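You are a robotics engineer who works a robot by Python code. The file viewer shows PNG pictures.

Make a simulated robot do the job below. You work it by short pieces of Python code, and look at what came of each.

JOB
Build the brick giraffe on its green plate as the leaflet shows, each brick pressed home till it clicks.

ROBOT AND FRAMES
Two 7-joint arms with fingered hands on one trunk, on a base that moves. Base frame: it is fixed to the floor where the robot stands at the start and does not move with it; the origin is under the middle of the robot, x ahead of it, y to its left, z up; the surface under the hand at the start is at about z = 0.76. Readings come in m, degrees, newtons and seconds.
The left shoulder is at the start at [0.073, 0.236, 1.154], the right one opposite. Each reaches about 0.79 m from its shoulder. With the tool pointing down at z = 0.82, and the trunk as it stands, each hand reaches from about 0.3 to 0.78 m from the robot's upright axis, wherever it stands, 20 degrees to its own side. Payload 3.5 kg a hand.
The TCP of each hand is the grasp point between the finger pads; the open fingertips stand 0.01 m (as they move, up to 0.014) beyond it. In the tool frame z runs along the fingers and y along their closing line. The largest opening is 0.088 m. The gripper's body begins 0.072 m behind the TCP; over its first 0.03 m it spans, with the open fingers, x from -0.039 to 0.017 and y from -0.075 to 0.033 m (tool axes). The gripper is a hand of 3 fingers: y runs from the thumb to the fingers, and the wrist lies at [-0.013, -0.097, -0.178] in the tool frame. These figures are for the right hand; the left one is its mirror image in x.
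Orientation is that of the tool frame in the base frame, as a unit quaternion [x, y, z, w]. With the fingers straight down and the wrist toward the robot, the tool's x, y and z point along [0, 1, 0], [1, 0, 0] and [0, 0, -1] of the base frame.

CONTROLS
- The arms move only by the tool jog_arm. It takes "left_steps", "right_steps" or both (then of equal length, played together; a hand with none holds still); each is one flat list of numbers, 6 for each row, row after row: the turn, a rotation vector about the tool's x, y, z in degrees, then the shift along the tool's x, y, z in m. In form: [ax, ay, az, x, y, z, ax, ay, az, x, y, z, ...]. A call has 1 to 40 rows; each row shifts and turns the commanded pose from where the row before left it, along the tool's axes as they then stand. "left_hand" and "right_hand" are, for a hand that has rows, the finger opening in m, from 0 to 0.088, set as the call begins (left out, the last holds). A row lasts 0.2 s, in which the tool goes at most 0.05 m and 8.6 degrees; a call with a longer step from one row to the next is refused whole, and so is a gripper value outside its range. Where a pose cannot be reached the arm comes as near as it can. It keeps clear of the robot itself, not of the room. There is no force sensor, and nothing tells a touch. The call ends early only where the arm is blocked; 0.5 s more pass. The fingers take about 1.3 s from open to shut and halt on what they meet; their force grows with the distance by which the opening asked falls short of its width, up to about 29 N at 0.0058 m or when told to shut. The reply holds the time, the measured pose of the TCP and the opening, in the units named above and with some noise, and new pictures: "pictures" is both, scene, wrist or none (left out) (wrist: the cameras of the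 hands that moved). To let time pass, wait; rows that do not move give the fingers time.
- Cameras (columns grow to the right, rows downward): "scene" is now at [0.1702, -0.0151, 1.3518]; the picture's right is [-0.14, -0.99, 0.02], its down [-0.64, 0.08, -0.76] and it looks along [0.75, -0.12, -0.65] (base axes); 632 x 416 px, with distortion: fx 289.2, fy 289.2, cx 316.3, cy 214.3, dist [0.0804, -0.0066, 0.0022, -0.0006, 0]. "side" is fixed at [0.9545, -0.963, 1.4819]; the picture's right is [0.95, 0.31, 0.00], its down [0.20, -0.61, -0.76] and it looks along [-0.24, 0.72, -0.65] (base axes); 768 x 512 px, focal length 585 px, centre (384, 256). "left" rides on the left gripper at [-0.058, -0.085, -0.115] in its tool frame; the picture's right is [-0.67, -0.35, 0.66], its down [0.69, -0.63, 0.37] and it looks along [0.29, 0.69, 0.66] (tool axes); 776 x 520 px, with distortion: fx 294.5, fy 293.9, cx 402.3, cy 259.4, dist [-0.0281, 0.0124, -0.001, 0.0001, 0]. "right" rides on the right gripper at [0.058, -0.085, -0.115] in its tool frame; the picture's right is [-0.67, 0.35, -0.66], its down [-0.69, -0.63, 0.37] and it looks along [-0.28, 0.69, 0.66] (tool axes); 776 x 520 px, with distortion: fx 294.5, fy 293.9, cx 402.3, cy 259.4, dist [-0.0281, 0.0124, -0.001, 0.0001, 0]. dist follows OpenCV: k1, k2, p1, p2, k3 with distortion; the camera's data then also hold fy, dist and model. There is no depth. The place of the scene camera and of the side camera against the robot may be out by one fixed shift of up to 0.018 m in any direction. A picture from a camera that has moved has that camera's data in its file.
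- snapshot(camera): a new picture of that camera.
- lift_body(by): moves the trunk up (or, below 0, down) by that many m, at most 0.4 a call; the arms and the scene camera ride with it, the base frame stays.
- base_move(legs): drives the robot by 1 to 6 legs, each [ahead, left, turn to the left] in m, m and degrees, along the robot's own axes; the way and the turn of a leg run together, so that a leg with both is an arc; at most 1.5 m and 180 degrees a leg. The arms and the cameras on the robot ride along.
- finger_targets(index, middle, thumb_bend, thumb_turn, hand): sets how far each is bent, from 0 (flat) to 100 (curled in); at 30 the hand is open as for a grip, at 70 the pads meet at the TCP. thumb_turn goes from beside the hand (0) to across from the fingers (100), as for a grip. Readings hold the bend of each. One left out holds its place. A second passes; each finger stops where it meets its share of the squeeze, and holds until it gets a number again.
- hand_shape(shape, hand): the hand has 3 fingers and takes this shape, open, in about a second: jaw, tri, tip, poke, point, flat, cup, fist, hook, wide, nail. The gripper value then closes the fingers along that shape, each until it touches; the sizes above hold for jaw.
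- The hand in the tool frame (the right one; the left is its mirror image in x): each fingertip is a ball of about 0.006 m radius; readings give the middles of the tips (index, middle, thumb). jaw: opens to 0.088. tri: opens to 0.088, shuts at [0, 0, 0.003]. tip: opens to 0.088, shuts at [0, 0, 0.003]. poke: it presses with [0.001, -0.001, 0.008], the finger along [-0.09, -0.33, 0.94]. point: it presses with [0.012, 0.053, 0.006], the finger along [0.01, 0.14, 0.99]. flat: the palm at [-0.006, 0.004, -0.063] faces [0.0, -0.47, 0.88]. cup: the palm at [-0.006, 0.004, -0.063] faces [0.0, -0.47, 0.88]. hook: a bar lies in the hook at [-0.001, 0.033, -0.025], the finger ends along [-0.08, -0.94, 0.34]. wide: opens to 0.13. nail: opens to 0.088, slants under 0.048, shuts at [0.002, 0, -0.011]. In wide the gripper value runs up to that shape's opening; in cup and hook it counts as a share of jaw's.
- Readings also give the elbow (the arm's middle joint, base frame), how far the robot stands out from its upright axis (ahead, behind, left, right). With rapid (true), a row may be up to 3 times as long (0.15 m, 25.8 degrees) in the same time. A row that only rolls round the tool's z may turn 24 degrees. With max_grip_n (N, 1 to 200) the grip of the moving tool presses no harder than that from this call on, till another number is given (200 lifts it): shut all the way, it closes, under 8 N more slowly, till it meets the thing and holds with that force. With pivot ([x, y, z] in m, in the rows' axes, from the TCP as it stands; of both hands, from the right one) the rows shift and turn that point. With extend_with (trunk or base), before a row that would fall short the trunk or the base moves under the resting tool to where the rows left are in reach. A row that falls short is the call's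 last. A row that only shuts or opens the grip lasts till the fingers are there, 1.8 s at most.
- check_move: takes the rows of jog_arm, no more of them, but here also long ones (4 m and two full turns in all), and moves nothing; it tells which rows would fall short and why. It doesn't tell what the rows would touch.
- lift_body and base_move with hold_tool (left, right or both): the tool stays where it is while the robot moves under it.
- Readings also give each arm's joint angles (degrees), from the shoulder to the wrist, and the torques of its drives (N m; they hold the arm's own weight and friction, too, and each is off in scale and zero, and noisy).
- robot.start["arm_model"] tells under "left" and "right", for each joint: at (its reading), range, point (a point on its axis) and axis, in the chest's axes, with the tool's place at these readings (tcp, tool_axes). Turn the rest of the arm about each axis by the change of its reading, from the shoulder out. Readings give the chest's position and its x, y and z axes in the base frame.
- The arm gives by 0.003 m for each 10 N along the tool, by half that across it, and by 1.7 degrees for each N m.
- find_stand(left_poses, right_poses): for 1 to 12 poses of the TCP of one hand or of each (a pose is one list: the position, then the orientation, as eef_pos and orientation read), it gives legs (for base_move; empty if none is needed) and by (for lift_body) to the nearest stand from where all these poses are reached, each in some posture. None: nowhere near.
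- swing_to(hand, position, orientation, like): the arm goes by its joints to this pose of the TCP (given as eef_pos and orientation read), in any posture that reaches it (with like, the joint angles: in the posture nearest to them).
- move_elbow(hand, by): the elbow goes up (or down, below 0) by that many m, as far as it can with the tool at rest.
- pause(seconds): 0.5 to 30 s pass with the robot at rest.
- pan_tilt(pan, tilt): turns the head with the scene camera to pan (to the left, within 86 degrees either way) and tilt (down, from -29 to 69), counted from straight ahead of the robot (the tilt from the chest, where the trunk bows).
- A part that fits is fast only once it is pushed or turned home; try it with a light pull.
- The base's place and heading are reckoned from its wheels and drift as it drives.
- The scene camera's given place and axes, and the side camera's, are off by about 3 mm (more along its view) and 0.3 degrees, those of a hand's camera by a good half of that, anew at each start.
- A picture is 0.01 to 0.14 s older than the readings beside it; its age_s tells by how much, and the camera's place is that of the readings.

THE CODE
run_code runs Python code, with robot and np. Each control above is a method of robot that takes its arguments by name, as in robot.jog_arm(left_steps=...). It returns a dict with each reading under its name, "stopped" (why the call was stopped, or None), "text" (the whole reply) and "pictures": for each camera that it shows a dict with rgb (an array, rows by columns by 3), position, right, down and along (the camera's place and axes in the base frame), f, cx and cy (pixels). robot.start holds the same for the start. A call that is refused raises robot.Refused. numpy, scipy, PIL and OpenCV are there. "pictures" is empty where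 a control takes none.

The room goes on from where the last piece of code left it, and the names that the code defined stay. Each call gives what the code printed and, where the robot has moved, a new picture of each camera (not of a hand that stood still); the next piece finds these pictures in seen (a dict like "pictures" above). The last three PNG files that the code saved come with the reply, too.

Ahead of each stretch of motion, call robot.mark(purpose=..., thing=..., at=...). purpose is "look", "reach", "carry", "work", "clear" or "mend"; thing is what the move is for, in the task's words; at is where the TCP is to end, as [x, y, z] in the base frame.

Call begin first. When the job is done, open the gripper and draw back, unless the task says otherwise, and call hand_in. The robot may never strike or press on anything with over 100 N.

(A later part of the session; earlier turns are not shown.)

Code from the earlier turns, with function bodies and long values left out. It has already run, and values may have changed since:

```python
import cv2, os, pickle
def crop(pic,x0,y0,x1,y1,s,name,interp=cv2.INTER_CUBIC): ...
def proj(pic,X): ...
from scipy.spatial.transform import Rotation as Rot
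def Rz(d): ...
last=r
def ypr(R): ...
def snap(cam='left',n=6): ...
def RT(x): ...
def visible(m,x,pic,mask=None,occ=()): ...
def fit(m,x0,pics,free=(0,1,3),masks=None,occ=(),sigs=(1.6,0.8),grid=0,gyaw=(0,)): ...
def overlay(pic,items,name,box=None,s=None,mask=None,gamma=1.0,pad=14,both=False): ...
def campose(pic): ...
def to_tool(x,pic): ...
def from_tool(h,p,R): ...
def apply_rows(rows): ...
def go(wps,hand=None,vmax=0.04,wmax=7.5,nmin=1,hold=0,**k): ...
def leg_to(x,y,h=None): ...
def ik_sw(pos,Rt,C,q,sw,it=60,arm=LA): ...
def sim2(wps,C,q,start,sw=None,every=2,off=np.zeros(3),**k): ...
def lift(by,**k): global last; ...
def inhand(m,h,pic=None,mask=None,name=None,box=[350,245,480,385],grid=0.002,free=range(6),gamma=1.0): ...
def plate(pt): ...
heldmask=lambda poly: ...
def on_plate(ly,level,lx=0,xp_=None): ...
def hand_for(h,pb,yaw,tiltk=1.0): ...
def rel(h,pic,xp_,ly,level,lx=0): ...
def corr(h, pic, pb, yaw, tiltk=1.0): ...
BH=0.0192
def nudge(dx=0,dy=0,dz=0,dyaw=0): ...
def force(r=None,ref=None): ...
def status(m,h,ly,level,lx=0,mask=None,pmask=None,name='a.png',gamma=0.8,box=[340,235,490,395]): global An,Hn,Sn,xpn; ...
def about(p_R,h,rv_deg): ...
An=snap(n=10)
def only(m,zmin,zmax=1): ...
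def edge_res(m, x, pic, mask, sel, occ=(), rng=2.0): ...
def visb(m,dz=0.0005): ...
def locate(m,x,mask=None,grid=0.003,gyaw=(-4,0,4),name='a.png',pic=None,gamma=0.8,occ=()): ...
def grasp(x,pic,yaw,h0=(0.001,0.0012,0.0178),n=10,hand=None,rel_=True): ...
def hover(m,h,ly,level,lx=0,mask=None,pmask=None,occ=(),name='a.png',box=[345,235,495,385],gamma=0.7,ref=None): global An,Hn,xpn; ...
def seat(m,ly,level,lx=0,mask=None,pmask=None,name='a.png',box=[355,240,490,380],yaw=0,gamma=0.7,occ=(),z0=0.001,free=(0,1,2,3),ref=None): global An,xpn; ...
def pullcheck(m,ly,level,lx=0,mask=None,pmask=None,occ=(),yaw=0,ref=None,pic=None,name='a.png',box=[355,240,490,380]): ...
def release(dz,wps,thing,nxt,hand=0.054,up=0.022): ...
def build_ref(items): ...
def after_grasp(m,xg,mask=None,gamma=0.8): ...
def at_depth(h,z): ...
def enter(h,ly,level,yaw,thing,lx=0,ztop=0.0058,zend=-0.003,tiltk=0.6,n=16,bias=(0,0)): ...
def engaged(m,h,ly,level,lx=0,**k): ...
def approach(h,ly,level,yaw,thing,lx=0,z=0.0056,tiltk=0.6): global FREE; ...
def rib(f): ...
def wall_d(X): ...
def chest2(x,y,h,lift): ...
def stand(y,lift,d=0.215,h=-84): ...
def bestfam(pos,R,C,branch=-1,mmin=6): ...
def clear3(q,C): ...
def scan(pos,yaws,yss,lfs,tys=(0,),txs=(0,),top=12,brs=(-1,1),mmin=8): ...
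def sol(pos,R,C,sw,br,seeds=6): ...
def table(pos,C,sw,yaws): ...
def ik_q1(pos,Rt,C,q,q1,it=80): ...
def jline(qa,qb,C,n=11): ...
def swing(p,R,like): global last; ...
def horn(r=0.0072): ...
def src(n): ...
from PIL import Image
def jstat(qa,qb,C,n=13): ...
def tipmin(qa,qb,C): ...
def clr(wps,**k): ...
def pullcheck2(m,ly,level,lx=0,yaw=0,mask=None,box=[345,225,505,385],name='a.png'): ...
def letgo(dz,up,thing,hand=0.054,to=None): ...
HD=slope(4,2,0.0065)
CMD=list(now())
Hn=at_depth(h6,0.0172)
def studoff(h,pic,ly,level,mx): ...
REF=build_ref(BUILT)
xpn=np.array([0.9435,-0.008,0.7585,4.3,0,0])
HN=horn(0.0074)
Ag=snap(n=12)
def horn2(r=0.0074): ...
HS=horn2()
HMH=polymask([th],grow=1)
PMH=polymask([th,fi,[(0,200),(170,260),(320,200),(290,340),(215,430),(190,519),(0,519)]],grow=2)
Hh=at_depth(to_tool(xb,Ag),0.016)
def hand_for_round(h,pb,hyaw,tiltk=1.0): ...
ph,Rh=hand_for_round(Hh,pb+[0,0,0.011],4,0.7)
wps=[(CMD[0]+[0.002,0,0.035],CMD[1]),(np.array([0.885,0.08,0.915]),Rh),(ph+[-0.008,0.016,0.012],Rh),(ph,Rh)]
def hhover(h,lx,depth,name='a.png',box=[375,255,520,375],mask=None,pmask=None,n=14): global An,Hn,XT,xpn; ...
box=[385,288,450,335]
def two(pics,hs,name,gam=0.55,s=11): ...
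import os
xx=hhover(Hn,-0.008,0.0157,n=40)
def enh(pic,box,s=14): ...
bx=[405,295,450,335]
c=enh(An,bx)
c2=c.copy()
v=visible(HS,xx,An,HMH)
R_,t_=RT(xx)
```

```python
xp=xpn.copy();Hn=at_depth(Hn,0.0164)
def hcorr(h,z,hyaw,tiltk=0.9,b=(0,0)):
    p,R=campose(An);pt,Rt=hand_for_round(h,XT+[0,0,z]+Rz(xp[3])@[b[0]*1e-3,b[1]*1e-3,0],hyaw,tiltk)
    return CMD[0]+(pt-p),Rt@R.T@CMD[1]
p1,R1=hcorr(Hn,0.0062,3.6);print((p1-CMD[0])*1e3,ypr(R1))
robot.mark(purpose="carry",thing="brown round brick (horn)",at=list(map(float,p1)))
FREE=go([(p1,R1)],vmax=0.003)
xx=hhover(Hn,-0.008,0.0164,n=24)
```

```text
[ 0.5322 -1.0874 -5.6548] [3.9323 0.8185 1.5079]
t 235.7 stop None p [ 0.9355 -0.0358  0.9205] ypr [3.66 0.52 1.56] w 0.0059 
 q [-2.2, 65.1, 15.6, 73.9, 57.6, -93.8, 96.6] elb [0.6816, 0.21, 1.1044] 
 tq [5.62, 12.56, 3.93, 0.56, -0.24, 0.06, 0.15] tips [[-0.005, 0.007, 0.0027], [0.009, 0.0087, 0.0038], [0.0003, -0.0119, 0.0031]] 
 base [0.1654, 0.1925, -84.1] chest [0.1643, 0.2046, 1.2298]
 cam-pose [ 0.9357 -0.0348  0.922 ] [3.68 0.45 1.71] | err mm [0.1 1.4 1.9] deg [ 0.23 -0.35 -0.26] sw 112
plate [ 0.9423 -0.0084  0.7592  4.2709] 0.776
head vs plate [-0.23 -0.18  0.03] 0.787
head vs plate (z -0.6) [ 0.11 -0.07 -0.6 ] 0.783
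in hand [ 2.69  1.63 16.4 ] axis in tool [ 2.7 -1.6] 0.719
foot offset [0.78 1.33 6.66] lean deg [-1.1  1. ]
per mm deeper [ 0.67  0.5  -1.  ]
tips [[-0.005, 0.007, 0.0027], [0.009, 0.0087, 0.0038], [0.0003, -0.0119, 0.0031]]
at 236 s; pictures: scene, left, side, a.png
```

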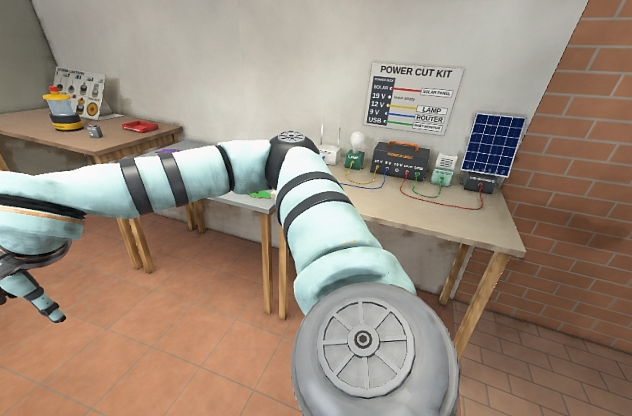

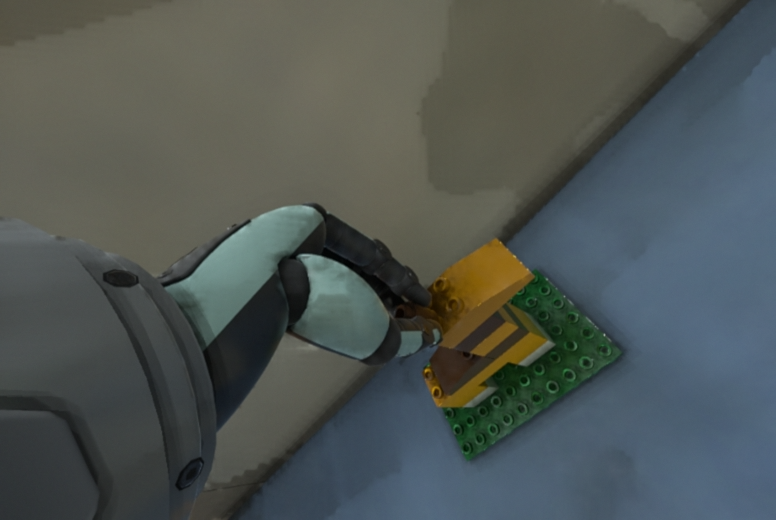

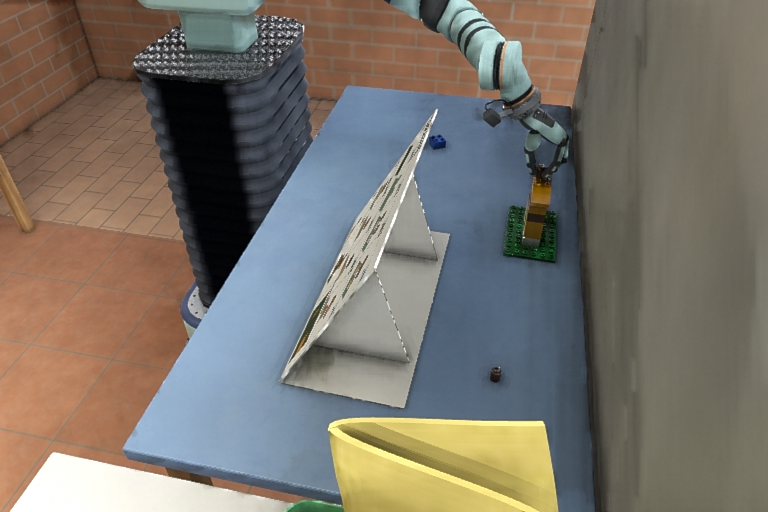

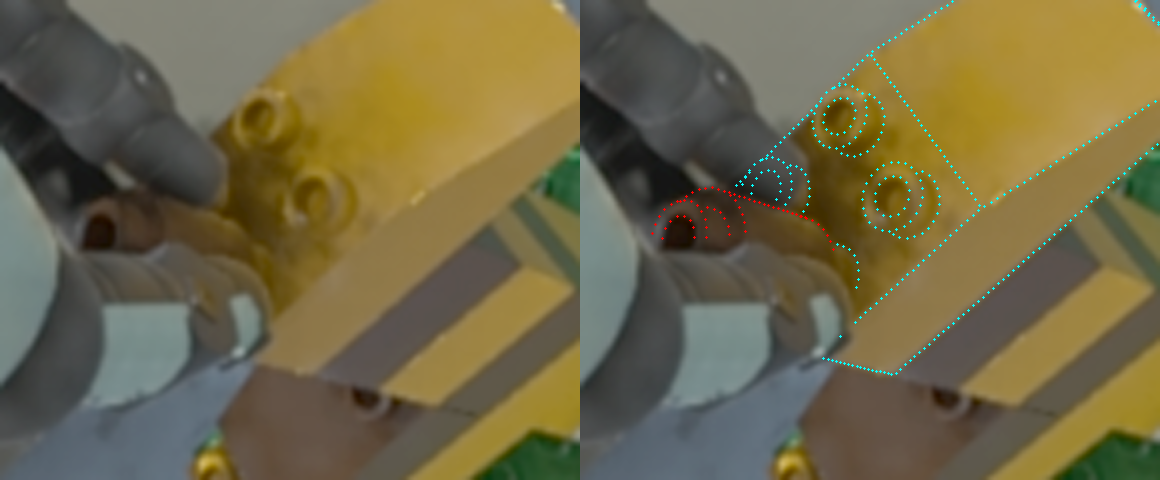

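```python
xp=xpn.copy()
FREE=go([nudge(-0.75,-1.25,-1.4)],vmax=0.003)
xx=hhover(Hn,-0.008,0.0164,n=24)
```

```text
t 236.2 stop None p [ 0.9349 -0.0376  0.9187] ypr [3.66 0.52 1.56] w 0.0059 
 q [-1.8, 64.9, 15.2, 73.7, 57.2, -93.7, 96.7] elb [0.6798, 0.2081, 1.1051] 
 tq [5.45, 12.43, 3.75, 0.86, -0.22, 0.05, 0.18] tips [[-0.005, 0.007, 0.0027], [0.009, 0.0087, 0.0038], [0.0003, -0.0119, 0.0031]] 
 base [0.1654, 0.1925, -84.1] chest [0.1642, 0.2045, 1.2298]
 cam-pose [ 0.9354 -0.0361  0.9183] [3.64 0.51 1.67] | err mm [ 0.5  1.5 -0.4] deg [ 0.18 -0.3  -0.3 ] sw 112
plate [ 0.9424 -0.0077  0.7565  4.2389] 0.766
head vs plate [ 0.21 -0.02 -0.69] 0.781
head vs plate (z -0.6) [ 0.16 -0.04 -0.6 ] 0.782
in hand [ 2.63  1.59 16.4 ] axis in tool [ 3.1 -1.5] 0.739
foot offset [ 0.26 -0.6   5.68] lean deg [-1.   1.4]
per mm deeper [ 0.66  0.49 -1.  ]
tips [[-0.005, 0.007, 0.0027], [0.009, 0.0087, 0.0038], [0.0003, -0.0119, 0.0031]]
at 236 s; pictures: scene, side, a.png
```

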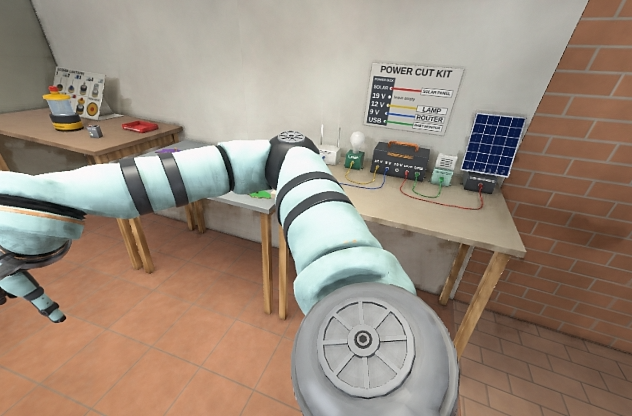

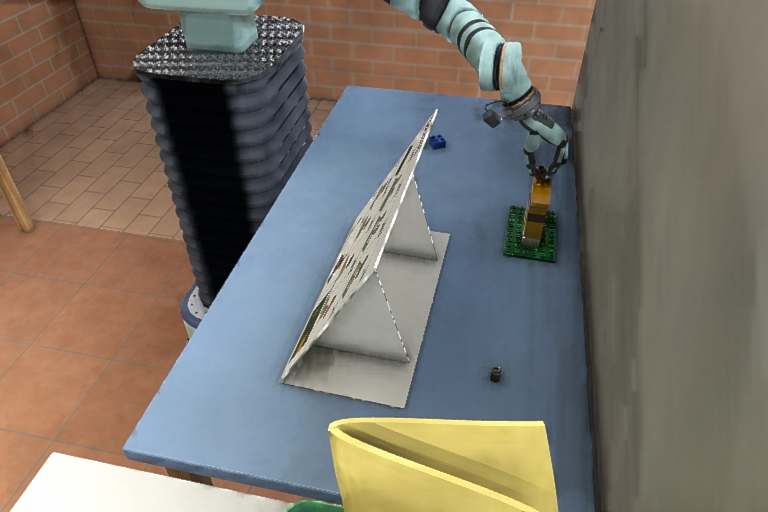

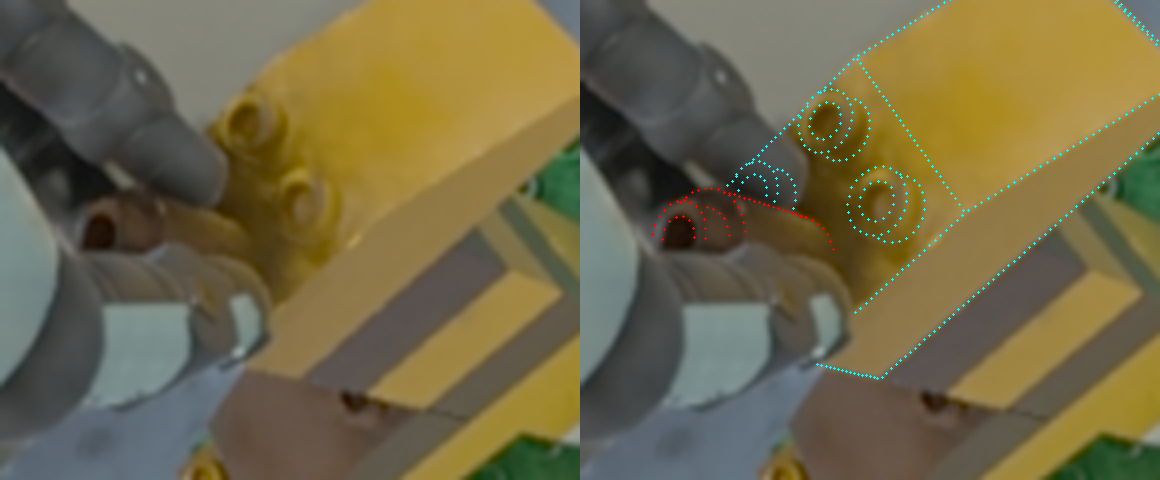

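```python
robot.mark(purpose="work",thing="brown round brick (horn)",at=list(map(float,CMD[0]-[0,0,0.006])))
r=go([nudge(-0.2,0.4,-0.8),nudge(-0.2,0.4,-6)],vmax=0.0025)
print('force',np.round(force(ref=FREE),1))
xx=hhover(Hn,-0.008,0.0164,n=24)
```

```text
t 237.3 stop None p [ 0.9354 -0.0371  0.9152] ypr [3.74 0.85 1.24] w 0.0051 
 q [-1.6, 64.6, 15.0, 73.1, 57.0, -92.8, 96.3] elb [0.6832, 0.2064, 1.1045] 
 tq [3.81, 10.43, 2.74, 0.16, 0.1, -0.04, 0.12] tips [[-0.0047, 0.0077, 0.0041], [0.0094, 0.009, 0.003], [0.0003, -0.0119, 0.0031]] 
 base [0.1655, 0.1925, -84.1] chest [0.1637, 0.2046, 1.2298]
 cam-pose [ 0.9365 -0.0366  0.9159] [3.58 0.75 1.35] | err mm [1.9 0.6 3.2] deg [-0.15 -0.08 -0.35] sw 113
force [ 0.9 -1.4  3.4]
plate [ 0.9451 -0.007   0.7578  4.1504] 0.763
head vs plate [-0.44 -0.26  0.3 ] 0.807
head vs plate (z -0.6) [ 0.09 -0.05 -0.6 ] 0.803
in hand [ 3.55  2.17 16.4 ] axis in tool [ 1.4 -0.9] 0.775
foot offset [-0.76 -0.93  1.93] lean deg [-0.1  0.1]
per mm deeper [ 0.66  0.49 -1.  ]
tips [[-0.0047, 0.0077, 0.0041], [0.0094, 0.009, 0.003], [0.0003, -0.0119, 0.0031]]
at 237 s; pictures: scene, left, side, a.png
```

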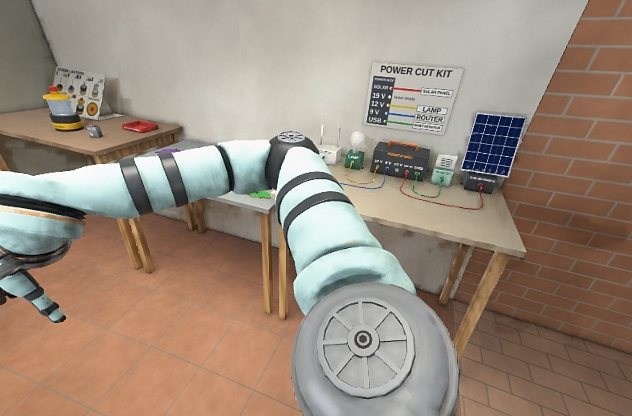

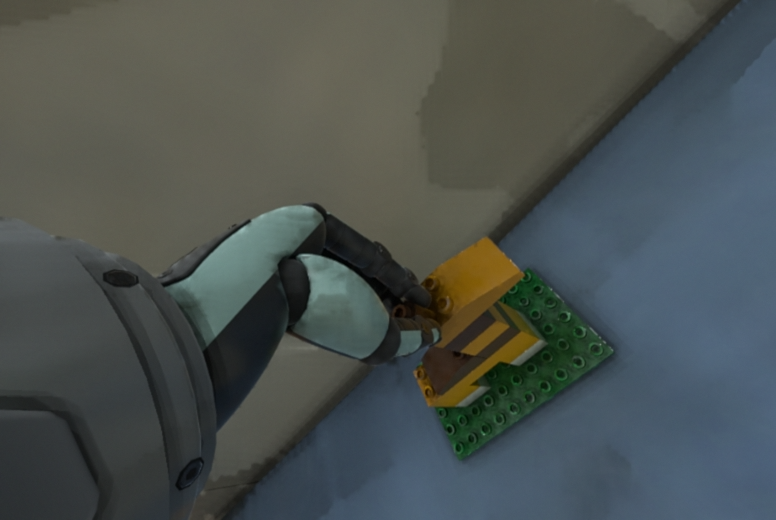

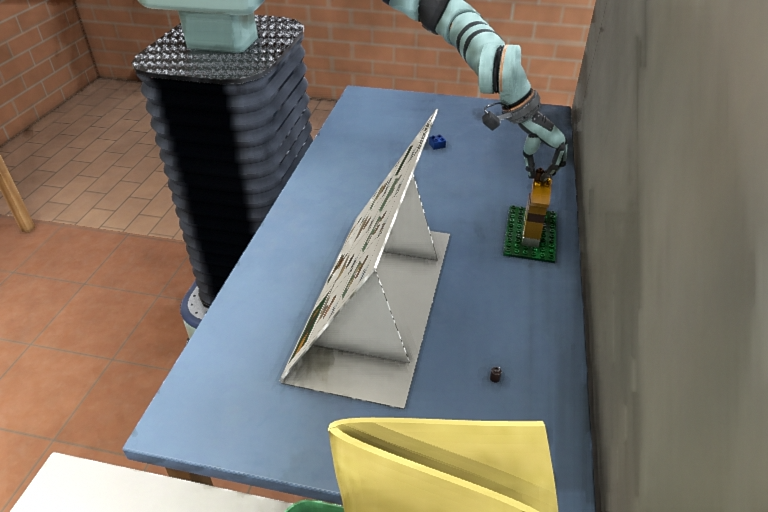

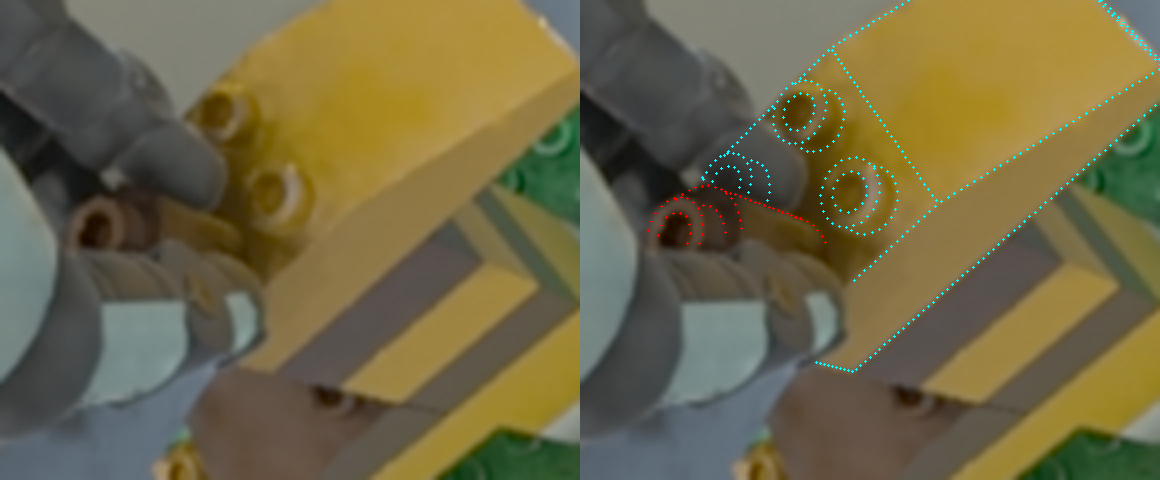

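```python
An2=snap(n=40)
bx=[388,288,452,340];c=enh(An2,bx,11);outs=[c]
p,R=campose(An2)
for z,dxy in ((2.4,(0,0)),(0,(0,0)),(4.4,(-2.4,-2.15))):
    xt=np.r_[XT+Rz(xpn[3])@np.array([dxy[0],dxy[1],z])*1e-3,3.6,0,0]
    xf,sc=fit(HS,xt,An2,masks=HMH,free=(4,5),sigs=(1.0,0.7));print(z,dxy,'lean fit',np.round(xf[4:],1),'%.3f'%sc,'in hand',np.round(to_tool(xf,An2)[0]*1e3,2))
    c2=c.copy();v=visible(HS,xf,An2,HMH);R_,t_=RT(xf)
    for u in (proj(An2,HS.P[v]@R_.T+t_)-bx[:2]+0.5)*11-0.5:cv2.circle(c2,(int(u[0]),int(u[1])),2,(255,0,0),-1)
    outs.append(c2)
Image.fromarray(np.vstack([np.hstack(outs[:2]),np.hstack(outs[2:])])).save('a.png')
S=snap('side',n=40);crop(np.uint8(255*(S['rgb']/255.)**0.7),515,150,570,215,14,'b.png')
```

```text
2.4 (0, 0) lean fit [-2.7  3.2] 0.724 in hand [ 4.5   2.92 15.94]
0 (0, 0) lean fit [ 2.3 -0.2] 0.750 in hand [ 4.44  2.95 18.34]
4.4 (-2.4, -2.15) lean fit [-1.2  0.3] 0.761 in hand [ 2.37  0.51 13.92]
at 237 s; pictures: a.png, b.png
```

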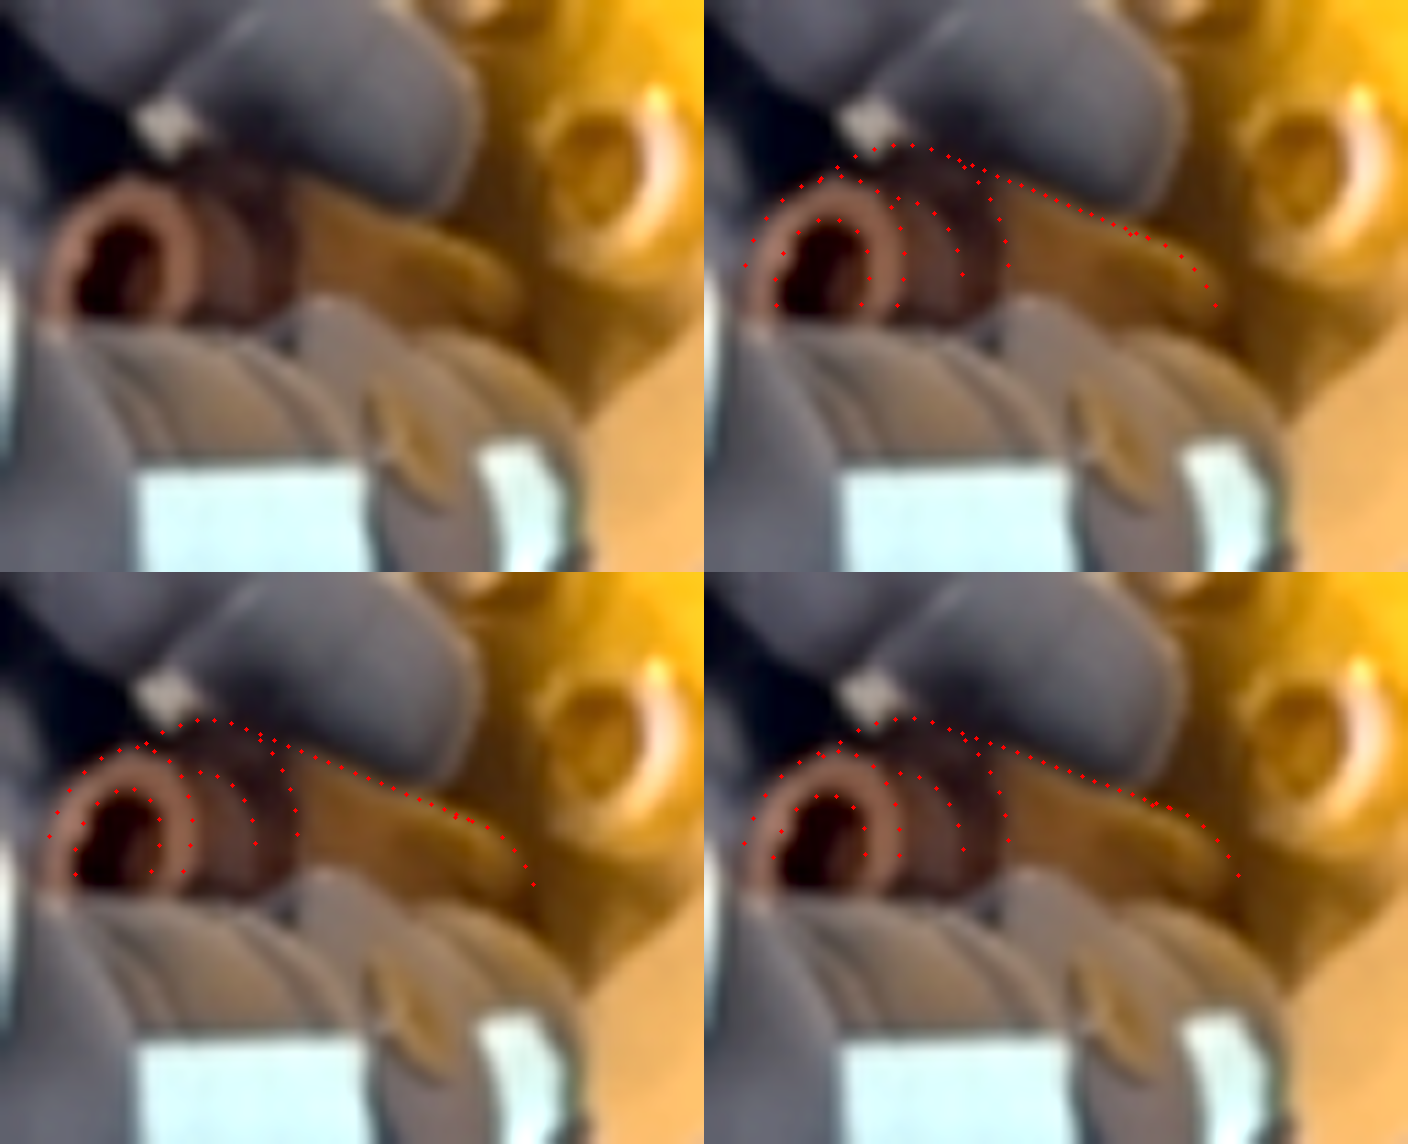

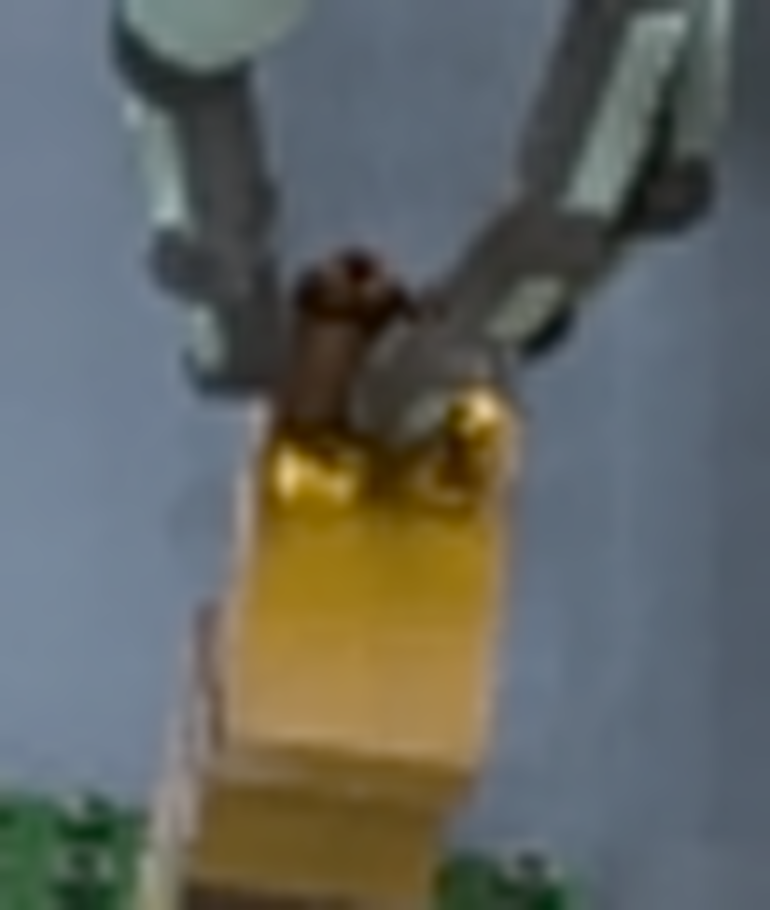

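```python
def sideref(S):
    xs,sc=fit(REF,xpn+[0.004,0,0,0,0,0],S,free=(0,1,3),grid=0.016,sigs=(1.2,0.7));print('side plate',xs,sc)
    x0=np.r_[on_plate(-0.048,6,0,xs)-[0,0,0.0006],xs[3]-90,0,0]
    xh,sc=fit(HD,x0,S,free=(0,1),sigs=(0.8,0.6));print('head shift',np.round((xh-x0)[:3]*1e3,2),sc)
    return xs,xh,(xh-x0)[:3]
xs,xhS,dS=sideref(S)
bx=[525,160,560,210];s=14
c=cv2.resize(np.uint8(255*(S['rgb'][bx[1]:bx[3],bx[0]:bx[2]]/255.)**0.7),None,fx=s,fy=s,interpolation=cv2.INTER_CUBIC);outs=[]
for z,dxy in ((0.4,(0,0)),(2.4,(-1.1,-1.2)),(4.4,(-2.4,-2.15))):
    xt=np.r_[on_plate(-0.024,7,-0.008,xs)+dS-[0,0,0.0006]+Rz(xs[3])@np.array([dxy[0],dxy[1],z])*1e-3,0,0,0]
    c2=c.copy()
    for m_,x_,col,oc in ((HN,xt,(255,0,0),[]),(HD,xhS,(0,255,255),[(HN,xt)])):
        v=visible(m_,x_,S,None,oc);R_,t_=RT(x_)
        for u in (proj(S,m_.P[v]@R_.T+t_)-bx[:2]+0.5)*s-0.5:cv2.circle(c2,(int(u[0]),int(u[1])),1,col,-1)
    outs.append(c2)
    print(z,'score top',fit(only(HN,BH-1e-5),xt,S,free=(3,),sigs=(0.6,))[1])
Image.fromarray(np.hstack(outs)).save('a.png')
```

```text
side plate [0.9463 0.0057 0.7578 2.8227 0.     0.    ] 0.7762879963400358
head shift [-0.5   2.47  0.  ] 0.794337972678206
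0.4 score top 0.6836148621479678
2.4 score top 0.45079829436972524
4.4 score top 0.5057542645091424
at 237 s; pictures: a.png
```

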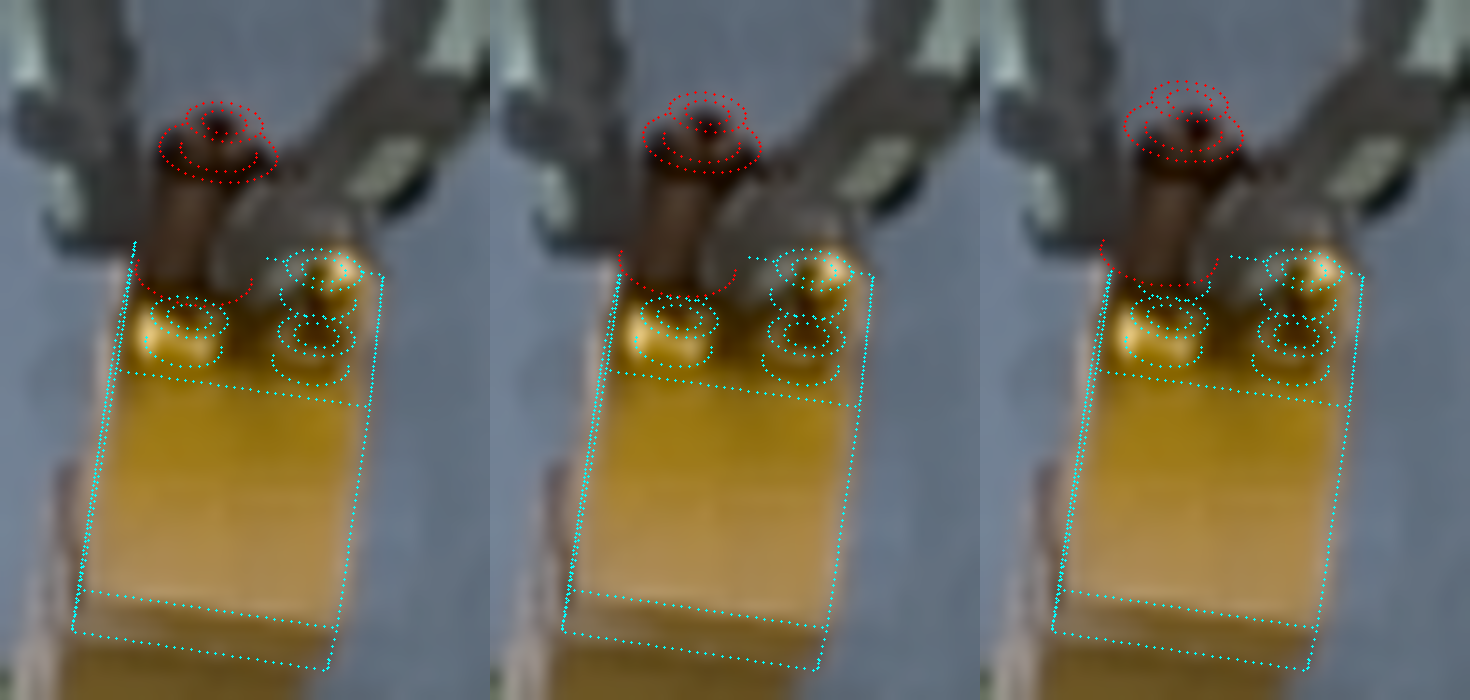

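```python
robot.mark(purpose="work",thing="brown round brick (horn)",at=list(map(float,CMD[0]-[0,0,0.008])))
r=go([nudge(0,0,-8)],vmax=0.003,hand=0,max_grip_n=15,hold=1)
print('force',np.round(force(ref=FREE),1))
xx=hhover(Hn,-0.008,0.0164,n=24)
def hseat(lx,hyaw,name='b.png',bx=[380,280,452,340],mask=None):
    mk=HMH if mask is None else mask
    xt=np.r_[XT,hyaw,0,0]
    xf,sc=fit(HS,xt+[0,0,0.0005,0,0,0],An,masks=mk,free=(2,),sigs=(1.2,0.7));print('on axis: z %.2f'%((xf[2]-xt[2])*1e3),'%.3f'%sc,'in hand',np.round(to_tool(xf,An)[0]*1e3,2))
    xf2,sc=fit(HS,xf,An,masks=mk,free=(2,4,5),sigs=(1.0,0.7));print('with lean: z %.2f'%((xf2[2]-xt[2])*1e3),np.round(xf2[4:],1),'%.3f'%sc)
    c=enh(An,bx,10);c2=c.copy();v=visible(HS,xt,An,mk);R_,t_=RT(xt)
    for u in (proj(An,HS.P[v]@R_.T+t_)-bx[:2]+0.5)*10-0.5:cv2.circle(c2,(int(u[0]),int(u[1])),2,(255,0,0),-1)
    Image.fromarray(np.hstack([c,c2])).save(name)
hseat(-0.008,3.6)
```

```text
t 238.4 stop None p [ 0.9352 -0.0388  0.9121] ypr [3.65 0.53 1.23] w 0.0062 
 q [-1.3, 64.3, 14.6, 72.5, 56.2, -92.0, 96.0] elb [0.6809, 0.2047, 1.1026] 
 tq [1.1, 5.96, 0.22, -1.22, 1.09, -0.09, 0.02] tips [[-0.0057, 0.005, 0.0036], [0.0094, 0.009, 0.003], [-0.0003, -0.0111, 0.0017]] 
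 base [0.1654, 0.1925, -84.1] chest [0.1622, 0.2043, 1.229]
 cam-pose [ 0.935  -0.0359  0.9124] [3.64 0.57 1.35] | err mm [0.4 1.3 7.7] deg [-0.14 -0.26 -0.29] sw 113
force [ 2.3 -2.5 11.7]
plate [ 0.9439 -0.0065  0.7567  4.1946] 0.761
head vs plate [-0.39 -0.19  0.17] 0.801
head vs plate (z -0.6) [ 0.06 -0.06 -0.6 ] 0.797
in hand [ 5.35  2.36 16.4 ] axis in tool [0.6 2.1] 0.635
foot offset [-0.8   1.07 -0.45] lean deg [ 2.7 -0.8]
per mm deeper [ 0.67  0.51 -1.  ]
tips [[-0.0057, 0.005, 0.0036], [0.0094, 0.009, 0.003], [-0.0003, -0.0111, 0.0017]]
on axis: z 0.16 0.540 in hand [ 4.3   3.16 15.76]
with lean: z -0.16 [-0.2 -1.5] 0.581
at 238 s; pictures: scene, side, a.png, b.png
```

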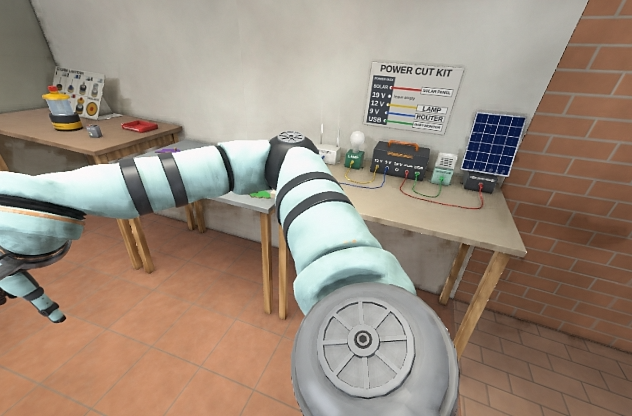

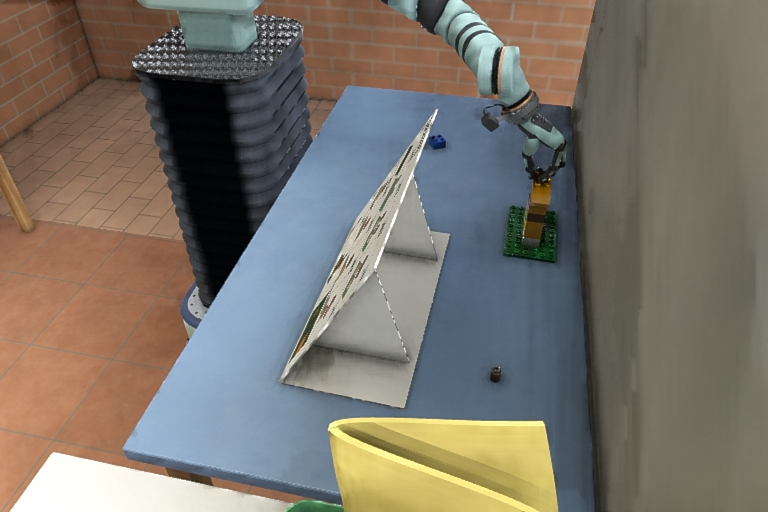

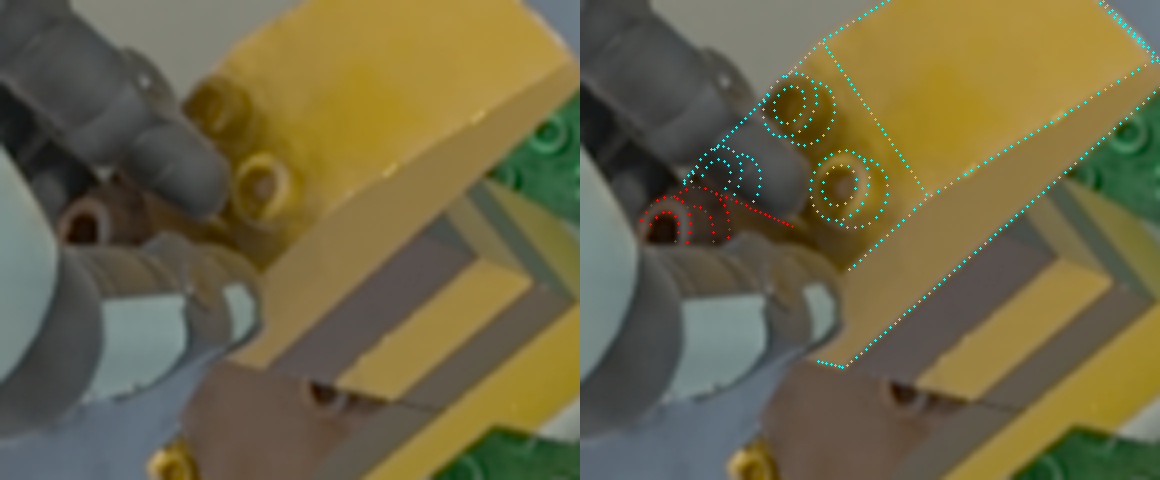

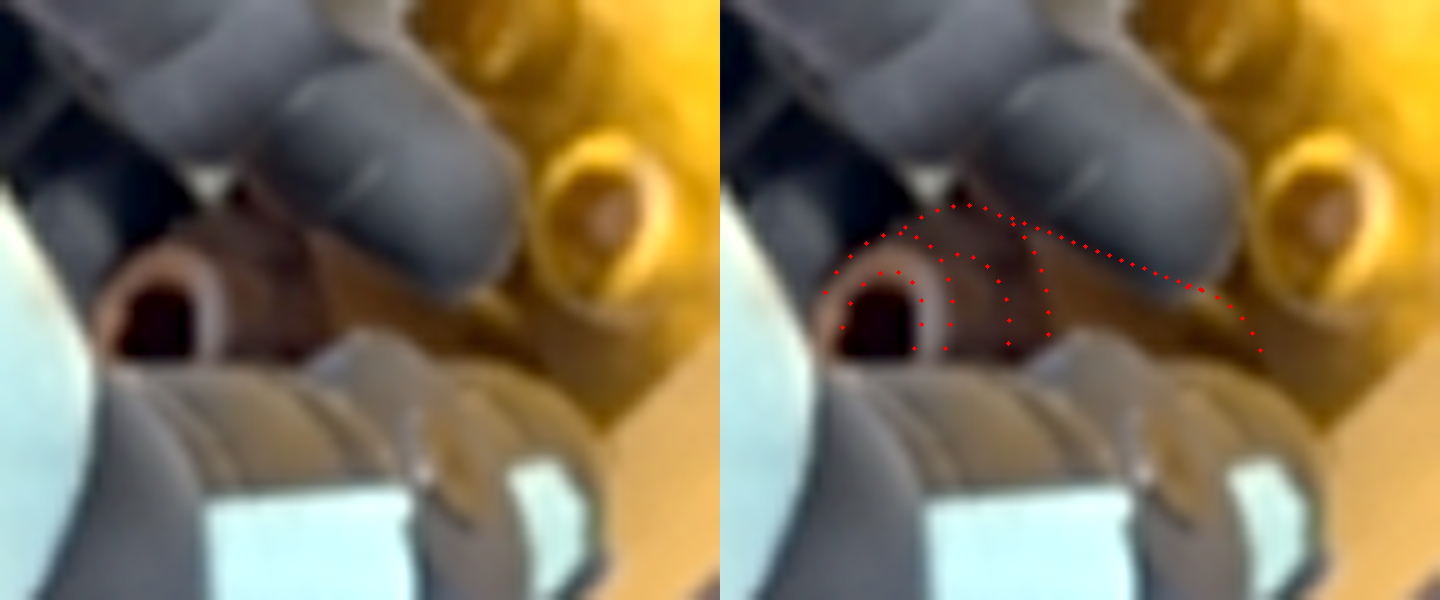

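```python
robot.mark(purpose="work",thing="brown round brick (horn)",at=list(map(float,CMD[0]+[0,0,0.011])))
r=go([nudge(0,0,11.0)],vmax=0.004,hand=0,max_grip_n=7)
print('force',np.round(force(ref=FREE),1))
def hpull(lx,hyaw,name='b.png',bx=[380,280,452,340],mask=None,pmask=None):
    global An
    mk=HMH if mask is None else mask;pm=PMH if pmask is None else pmask
    An=snap(n=24);best=None
    for dz,rx in ((0,0),(0.0015,-1),(0.003,0)):
        o=fit(REF,xpn+[0,0,dz,0,0,rx],An,masks=pm,free=range(6),sigs=(1.5,0.7))
        if best is None or o[1]>best[1]:best=o
    xq=best[0];print('plate',xq,'%.3f'%best[1],'stud rose %.1f'%((on_plate(-0.024,7,lx,xq)-on_plate(-0.024,7,lx,xpn))[2]*1e3))
    R,t=RT(xq);x0=np.r_[on_plate(-0.048,6,0,xq)-[0,0,0.0006],Rot.from_matrix(R@Rz(-90)).as_euler('ZYX',degrees=True)]
    xh2,sc=fit(HD,x0,An,masks=pm,free=(0,1),sigs=(1.0,0.7));print('head',np.round((xh2-x0)[:3]*1e3,2))
    xt=np.r_[on_plate(-0.024,7,lx,xq)-[0,0,0.0006]+(xh2-x0)[:3],Rot.from_matrix(R@Rz(hyaw-xq[3])).as_euler('ZYX',degrees=True)]
    for z0 in (0,0.002):
        xf,sc=fit(HS,xt+[0,0,z0,0,0,0],An,masks=mk,free=(2,),sigs=(1.2,0.7));print('on axis: z %.2f'%((xf[2]-xt[2])*1e3),'%.3f'%sc,'in hand',np.round(to_tool(xf,An)[0]*1e3,2))
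    c=enh(An,bx,10);c2=c.copy();v=visible(HS,xt,An,mk);R_,t_=RT(xt)
    for u in (proj(An,HS.P[v]@R_.T+t_)-bx[:2]+0.5)*10-0.5:cv2.circle(c2,(int(u[0]),int(u[1])),2,(255,0,0),-1)
    Image.fromarray(np.hstack([c,c2])).save(name);return xq
xq=hpull(-0.008,3.6)
```

```text
t 239.6 stop None p [ 0.9344 -0.0364  0.9153] ypr [3.66 1.   1.57] w 0.0053 
 q [-2.0, 65.2, 14.3, 73.3, 57.6, -92.6, 96.8] elb [0.6856, 0.2068, 1.1063] 
 tq [5.24, 13.72, 4.23, 0.7, -0.32, 0.07, 0.16] tips [[-0.0054, 0.0073, 0.0046], [0.0098, 0.0102, 0.0036], [0.0003, -0.0121, 0.0036]] 
 base [0.1655, 0.1925, -84.1] chest [0.1636, 0.2037, 1.2297]
 cam-pose [ 0.9355 -0.0361  0.9159] [3.51 0.8  1.53] | err mm [0.8 1.1 0.2] deg [ 0.03 -0.02 -0.42] sw 111
force [-0.5 -1.2 -2. ]
plate [ 0.9433 -0.007   0.7595  3.9028  0.0812  0.0257] 0.765 stud rose 2.8
head [0.22 0.08 0.  ]
on axis: z 0.34 0.535 in hand [ 4.06  2.44 16.34]
on axis: z 0.35 0.535 in hand [ 4.06  2.44 16.34]
at 240 s; pictures: scene, side, b.png
```

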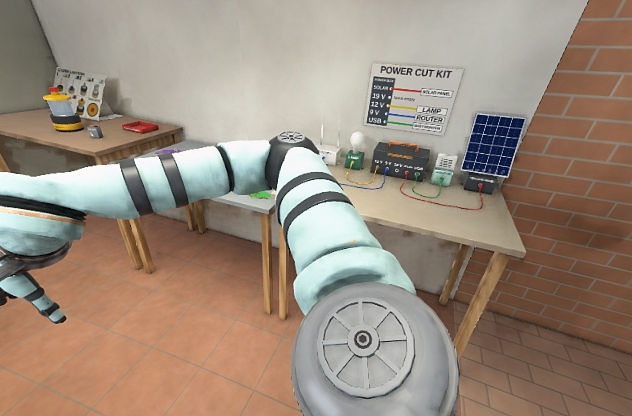

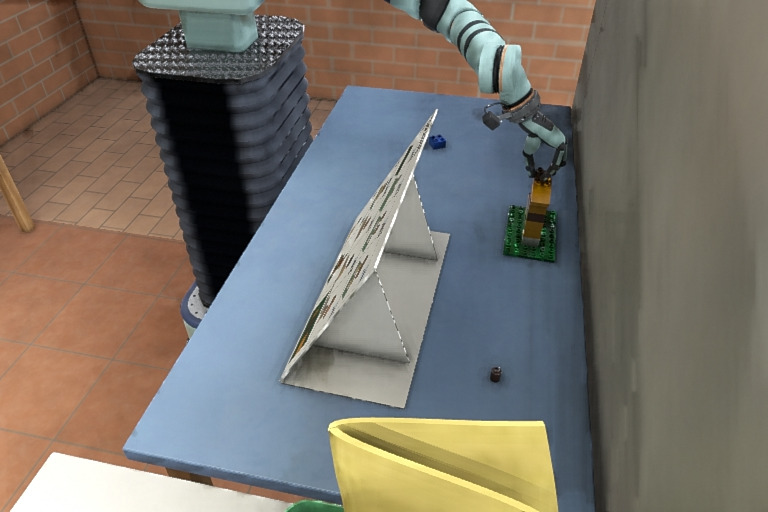

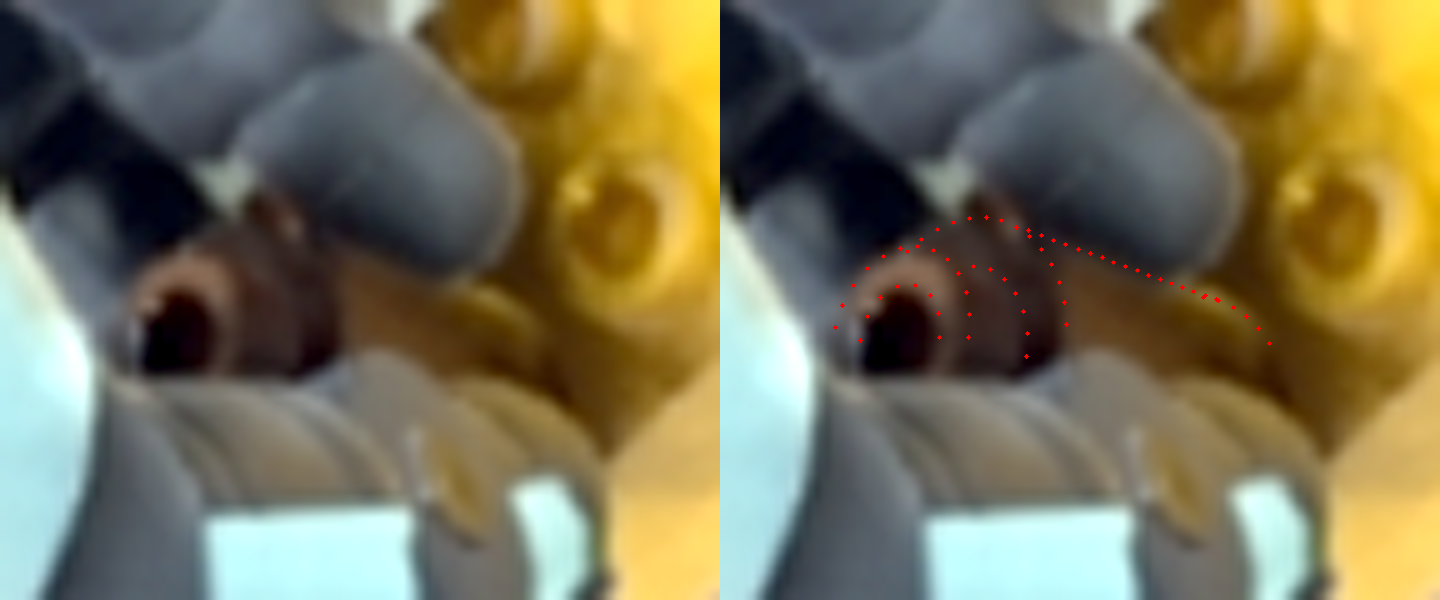

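```python
scan([0.944,-0.385,0.774],[-110,-90,-68,-45,-20,5,30],[-0.42,-0.34,-0.26],[0.08],top=40)
```

```text
y -0.34 lift 0.08 yaw -68 ty 0 tx 0 br 1 clr 0.042 sw -2 [  2.  89. -90.  63.  60.  45.  32.] [0.042 0.065 0.099] [-25, 38]
y -0.34 lift 0.08 yaw -68 ty 0 tx 0 br -1 clr 0.042 sw -0 [   0.   89.  -87.   63.  -98.  -44. -125.] [0.042 0.065 0.099] [-23, 34]
y -0.34 lift 0.08 yaw -90 ty 0 tx 0 br -1 clr 0.040 sw -1 [   2.   83.  -90.   46. -113.  -63. -115.] [0.04  0.104 0.066] [-29, 32]
y -0.34 lift 0.08 yaw -90 ty 0 tx 0 br 1 clr 0.040 sw 0 [  1.  83. -87.  46.  31.  62.  32.] [0.04  0.104 0.066] [-29, 41]
y -0.42 lift 0.08 yaw -68 ty 0 tx 0 br 1 clr 0.040 sw -10 [-14.  87. -82.  60.  58.  55.  26.] [0.04  0.065 0.099] [-41, 26]
y -0.42 lift 0.08 yaw -68 ty 0 tx 0 br -1 clr 0.040 sw -9 [ -15.   87.  -80.   60.  -94.  -55. -124.] [0.04  0.065 0.099] [-37, 26]
y -0.26 lift 0.08 yaw -68 ty 0 tx 0 br 1 clr 0.039 sw 4 [  21.   88. -103.   60.   60.   37.   41.] [0.039 0.065 0.099] [-10, 41]
y -0.26 lift 0.08 yaw -68 ty 0 tx 0 br -1 clr 0.039 sw 8 [  17.   88.  -96.   60. -105.  -36. -120.] [0.039 0.065 0.099] [-11, 35]
y -0.42 lift 0.08 yaw -90 ty 0 tx 0 br 1 clr 0.035 sw -6 [-14.  80. -78.  42.  30.  71.  25.] [0.035 0.104 0.066] [-43, 26]
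y -0.42 lift 0.08 yaw -90 ty 0 tx 0 br -1 clr 0.035 sw -8 [ -12.   81.  -83.   42. -108.  -72. -117.] [0.035 0.104 0.066] [-37, 28]
y -0.26 lift 0.08 yaw -90 ty 0 tx 0 br 1 clr 0.034 sw 4 [ 17.  81. -99.  42.  31.  58.  41.] [0.034 0.104 0.066] [-21, 32]
y -0.26 lift 0.08 yaw -90 ty 0 tx 0 br -1 clr 0.034 sw 5 [  17.   81.  -98.   42. -119.  -57. -108.] [0.034 0.104 0.066] [-19, 32]
y -0.34 lift 0.08 yaw -45 ty 0 tx 0 br 1 clr 0.030 sw 1 [  4.  93. -90.  75.  97.  32.  21.] [0.03  0.028 0.09 ] [-19, 21]
y -0.34 lift 0.08 yaw -45 ty 0 tx 0 br -1 clr 0.029 sw 0 [   4.   93.  -90.   75.  -66.  -33. -142.] [0.029 0.028 0.09 ] [-19, 19]
y -0.42 lift 0.08 yaw -45 ty 0 tx 0 br 1 clr 0.029 sw -9 [-13.  92. -82.  74.  88.  43.  22.] [0.029 0.028 0.09 ] [-29, 8]
y -0.42 lift 0.08 yaw -45 ty 0 tx 0 br -1 clr 0.029 sw -10 [ -12.   92.  -83.   74.  -69.  -43. -135.] [0.029 0.028 0.09 ] [-29, 6]
y -0.26 lift 0.08 yaw -45 ty 0 tx 0 br 1 clr 0.026 sw 11 [ 20.  91. -96.  72. 106.  21.  19.] [0.026 0.028 0.09 ] [-2, 18]
y -0.26 lift 0.08 yaw -45 ty 0 tx 0 br -1 clr 0.026 sw 9 [  22.   91. -100.   72.  -63.  -22. -149.] [0.026 0.028 0.09 ] [-3, 20]
y -0.42 lift 0.08 yaw -20 ty 0 tx 0 br 1 clr 0.013 sw -11 [  3.  95. -98.  84. 126.  38.  14.] [0.013 0.021 0.08 ] []
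y -0.42 lift 0.08 yaw -20 ty 0 tx 0 br -1 clr 0.013 sw -10 [   2.   95.  -96.   84.  -35.  -38. -147.] [0.013 0.021 0.08 ] []
y -0.34 lift 0.08 yaw -20 ty 0 tx 0 br 1 clr 0.012 sw 6 [  7.  95. -88.  84. 148.  28.  -7.] [0.012 0.021 0.08 ] []
y -0.34 lift 0.08 yaw -20 ty 0 tx 0 br -1 clr 0.012 sw 1 [  21.   95. -106.   83.  -21.  -30. -164.] [0.012 0.021 0.08 ] []
y -0.26 lift 0.08 yaw -20 ty 0 tx 0 br -1 clr 0.010 sw 19 [ 19.  92. -90.  79.   8. -24. 159.] [0.01  0.021 0.08 ] []
y -0.42 lift 0.08 yaw 30 ty 0 tx 0 br 1 clr 0.008 sw 3 [  17.   96. -100.   87. -151.   35.  -22.] [0.008 0.038 0.081] []
y -0.26 lift 0.08 yaw -20 ty 0 tx 0 br 1 clr 0.007 sw -2 [  52.   87. -138.   78.  155.   27.    4.] [0.007 0.021 0.08 ] []
y -0.42 lift 0.08 yaw 30 ty 0 tx 0 br -1 clr 0.006 sw 19 [-21.  93. -51.  86.  53. -44. 163.] [0.006 0.038 0.081] []
y -0.34 lift 0.08 yaw 30 ty 0 tx 0 br -1 clr 0.005 sw 17 [ 24.  93. -96.  82.  65. -44. 162.] [0.005 0.038 0.081] []
y -0.42 lift 0.08 yaw 5 ty 0 tx 0 br -1 clr 0.005 sw -6 [  15.   96. -106.   88.    3.  -34. -162.] [0.005 0.035 0.077] []
y -0.34 lift 0.08 yaw 30 ty 0 tx 0 br 1 clr 0.005 sw 18 [  21.   93.  -92.   82. -139.   45.  -42.] [0.005 0.038 0.081] []
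y -0.34 lift 0.08 yaw 5 ty 0 tx 0 br -1 clr 0.003 sw 18 [  0.  94. -72.  86.  33. -37. 161.] [0.003 0.035 0.077] []
y -0.34 lift 0.08 yaw -110 ty 0 tx 0 br -1 clr 0.003 sw 5 [   3.   71.  -84.   18. -125.  -87. -105.] [0.003 0.105 0.037] []
y -0.26 lift 0.08 yaw 30 ty 0 tx 0 br 1 clr 0.001 sw 38 [  19.   86.  -73.   73. -137.   59.  -61.] [0.001 0.038 0.081] []
y -0.26 lift 0.08 yaw 30 ty 0 tx 0 br -1 clr 0.001 sw 36 [ 21.  86. -77.  73.  75. -58. 151.] [0.001 0.038 0.081] []
y -0.26 lift 0.08 yaw 5 ty 0 tx 0 br -1 clr -0.000 sw 26 [ 22.  90. -86.  79.  49. -40. 148.] [-0.     0.035  0.077] []
y -0.26 lift 0.08 yaw 5 ty 0 tx 0 br 1 clr -0.000 sw 26 [  23.   90.  -87.   80. -152.   40.  -52.] [-0.     0.035  0.077] []
y -0.34 lift 0.08 yaw 5 ty 0 tx 0 br 1 clr -0.031 sw -107 [ 49.  28. 137.  85. 141.  54. 117.] [-0.031  0.035  0.077] []
y -0.42 lift 0.08 yaw 5 ty 0 tx 0 br 1 clr -0.035 sw -129 [ 34.  24. 131.  87. 148.  67. 118.] [-0.035  0.035  0.077] []
at 240 s; pictures: none, as the robot has not moved
```

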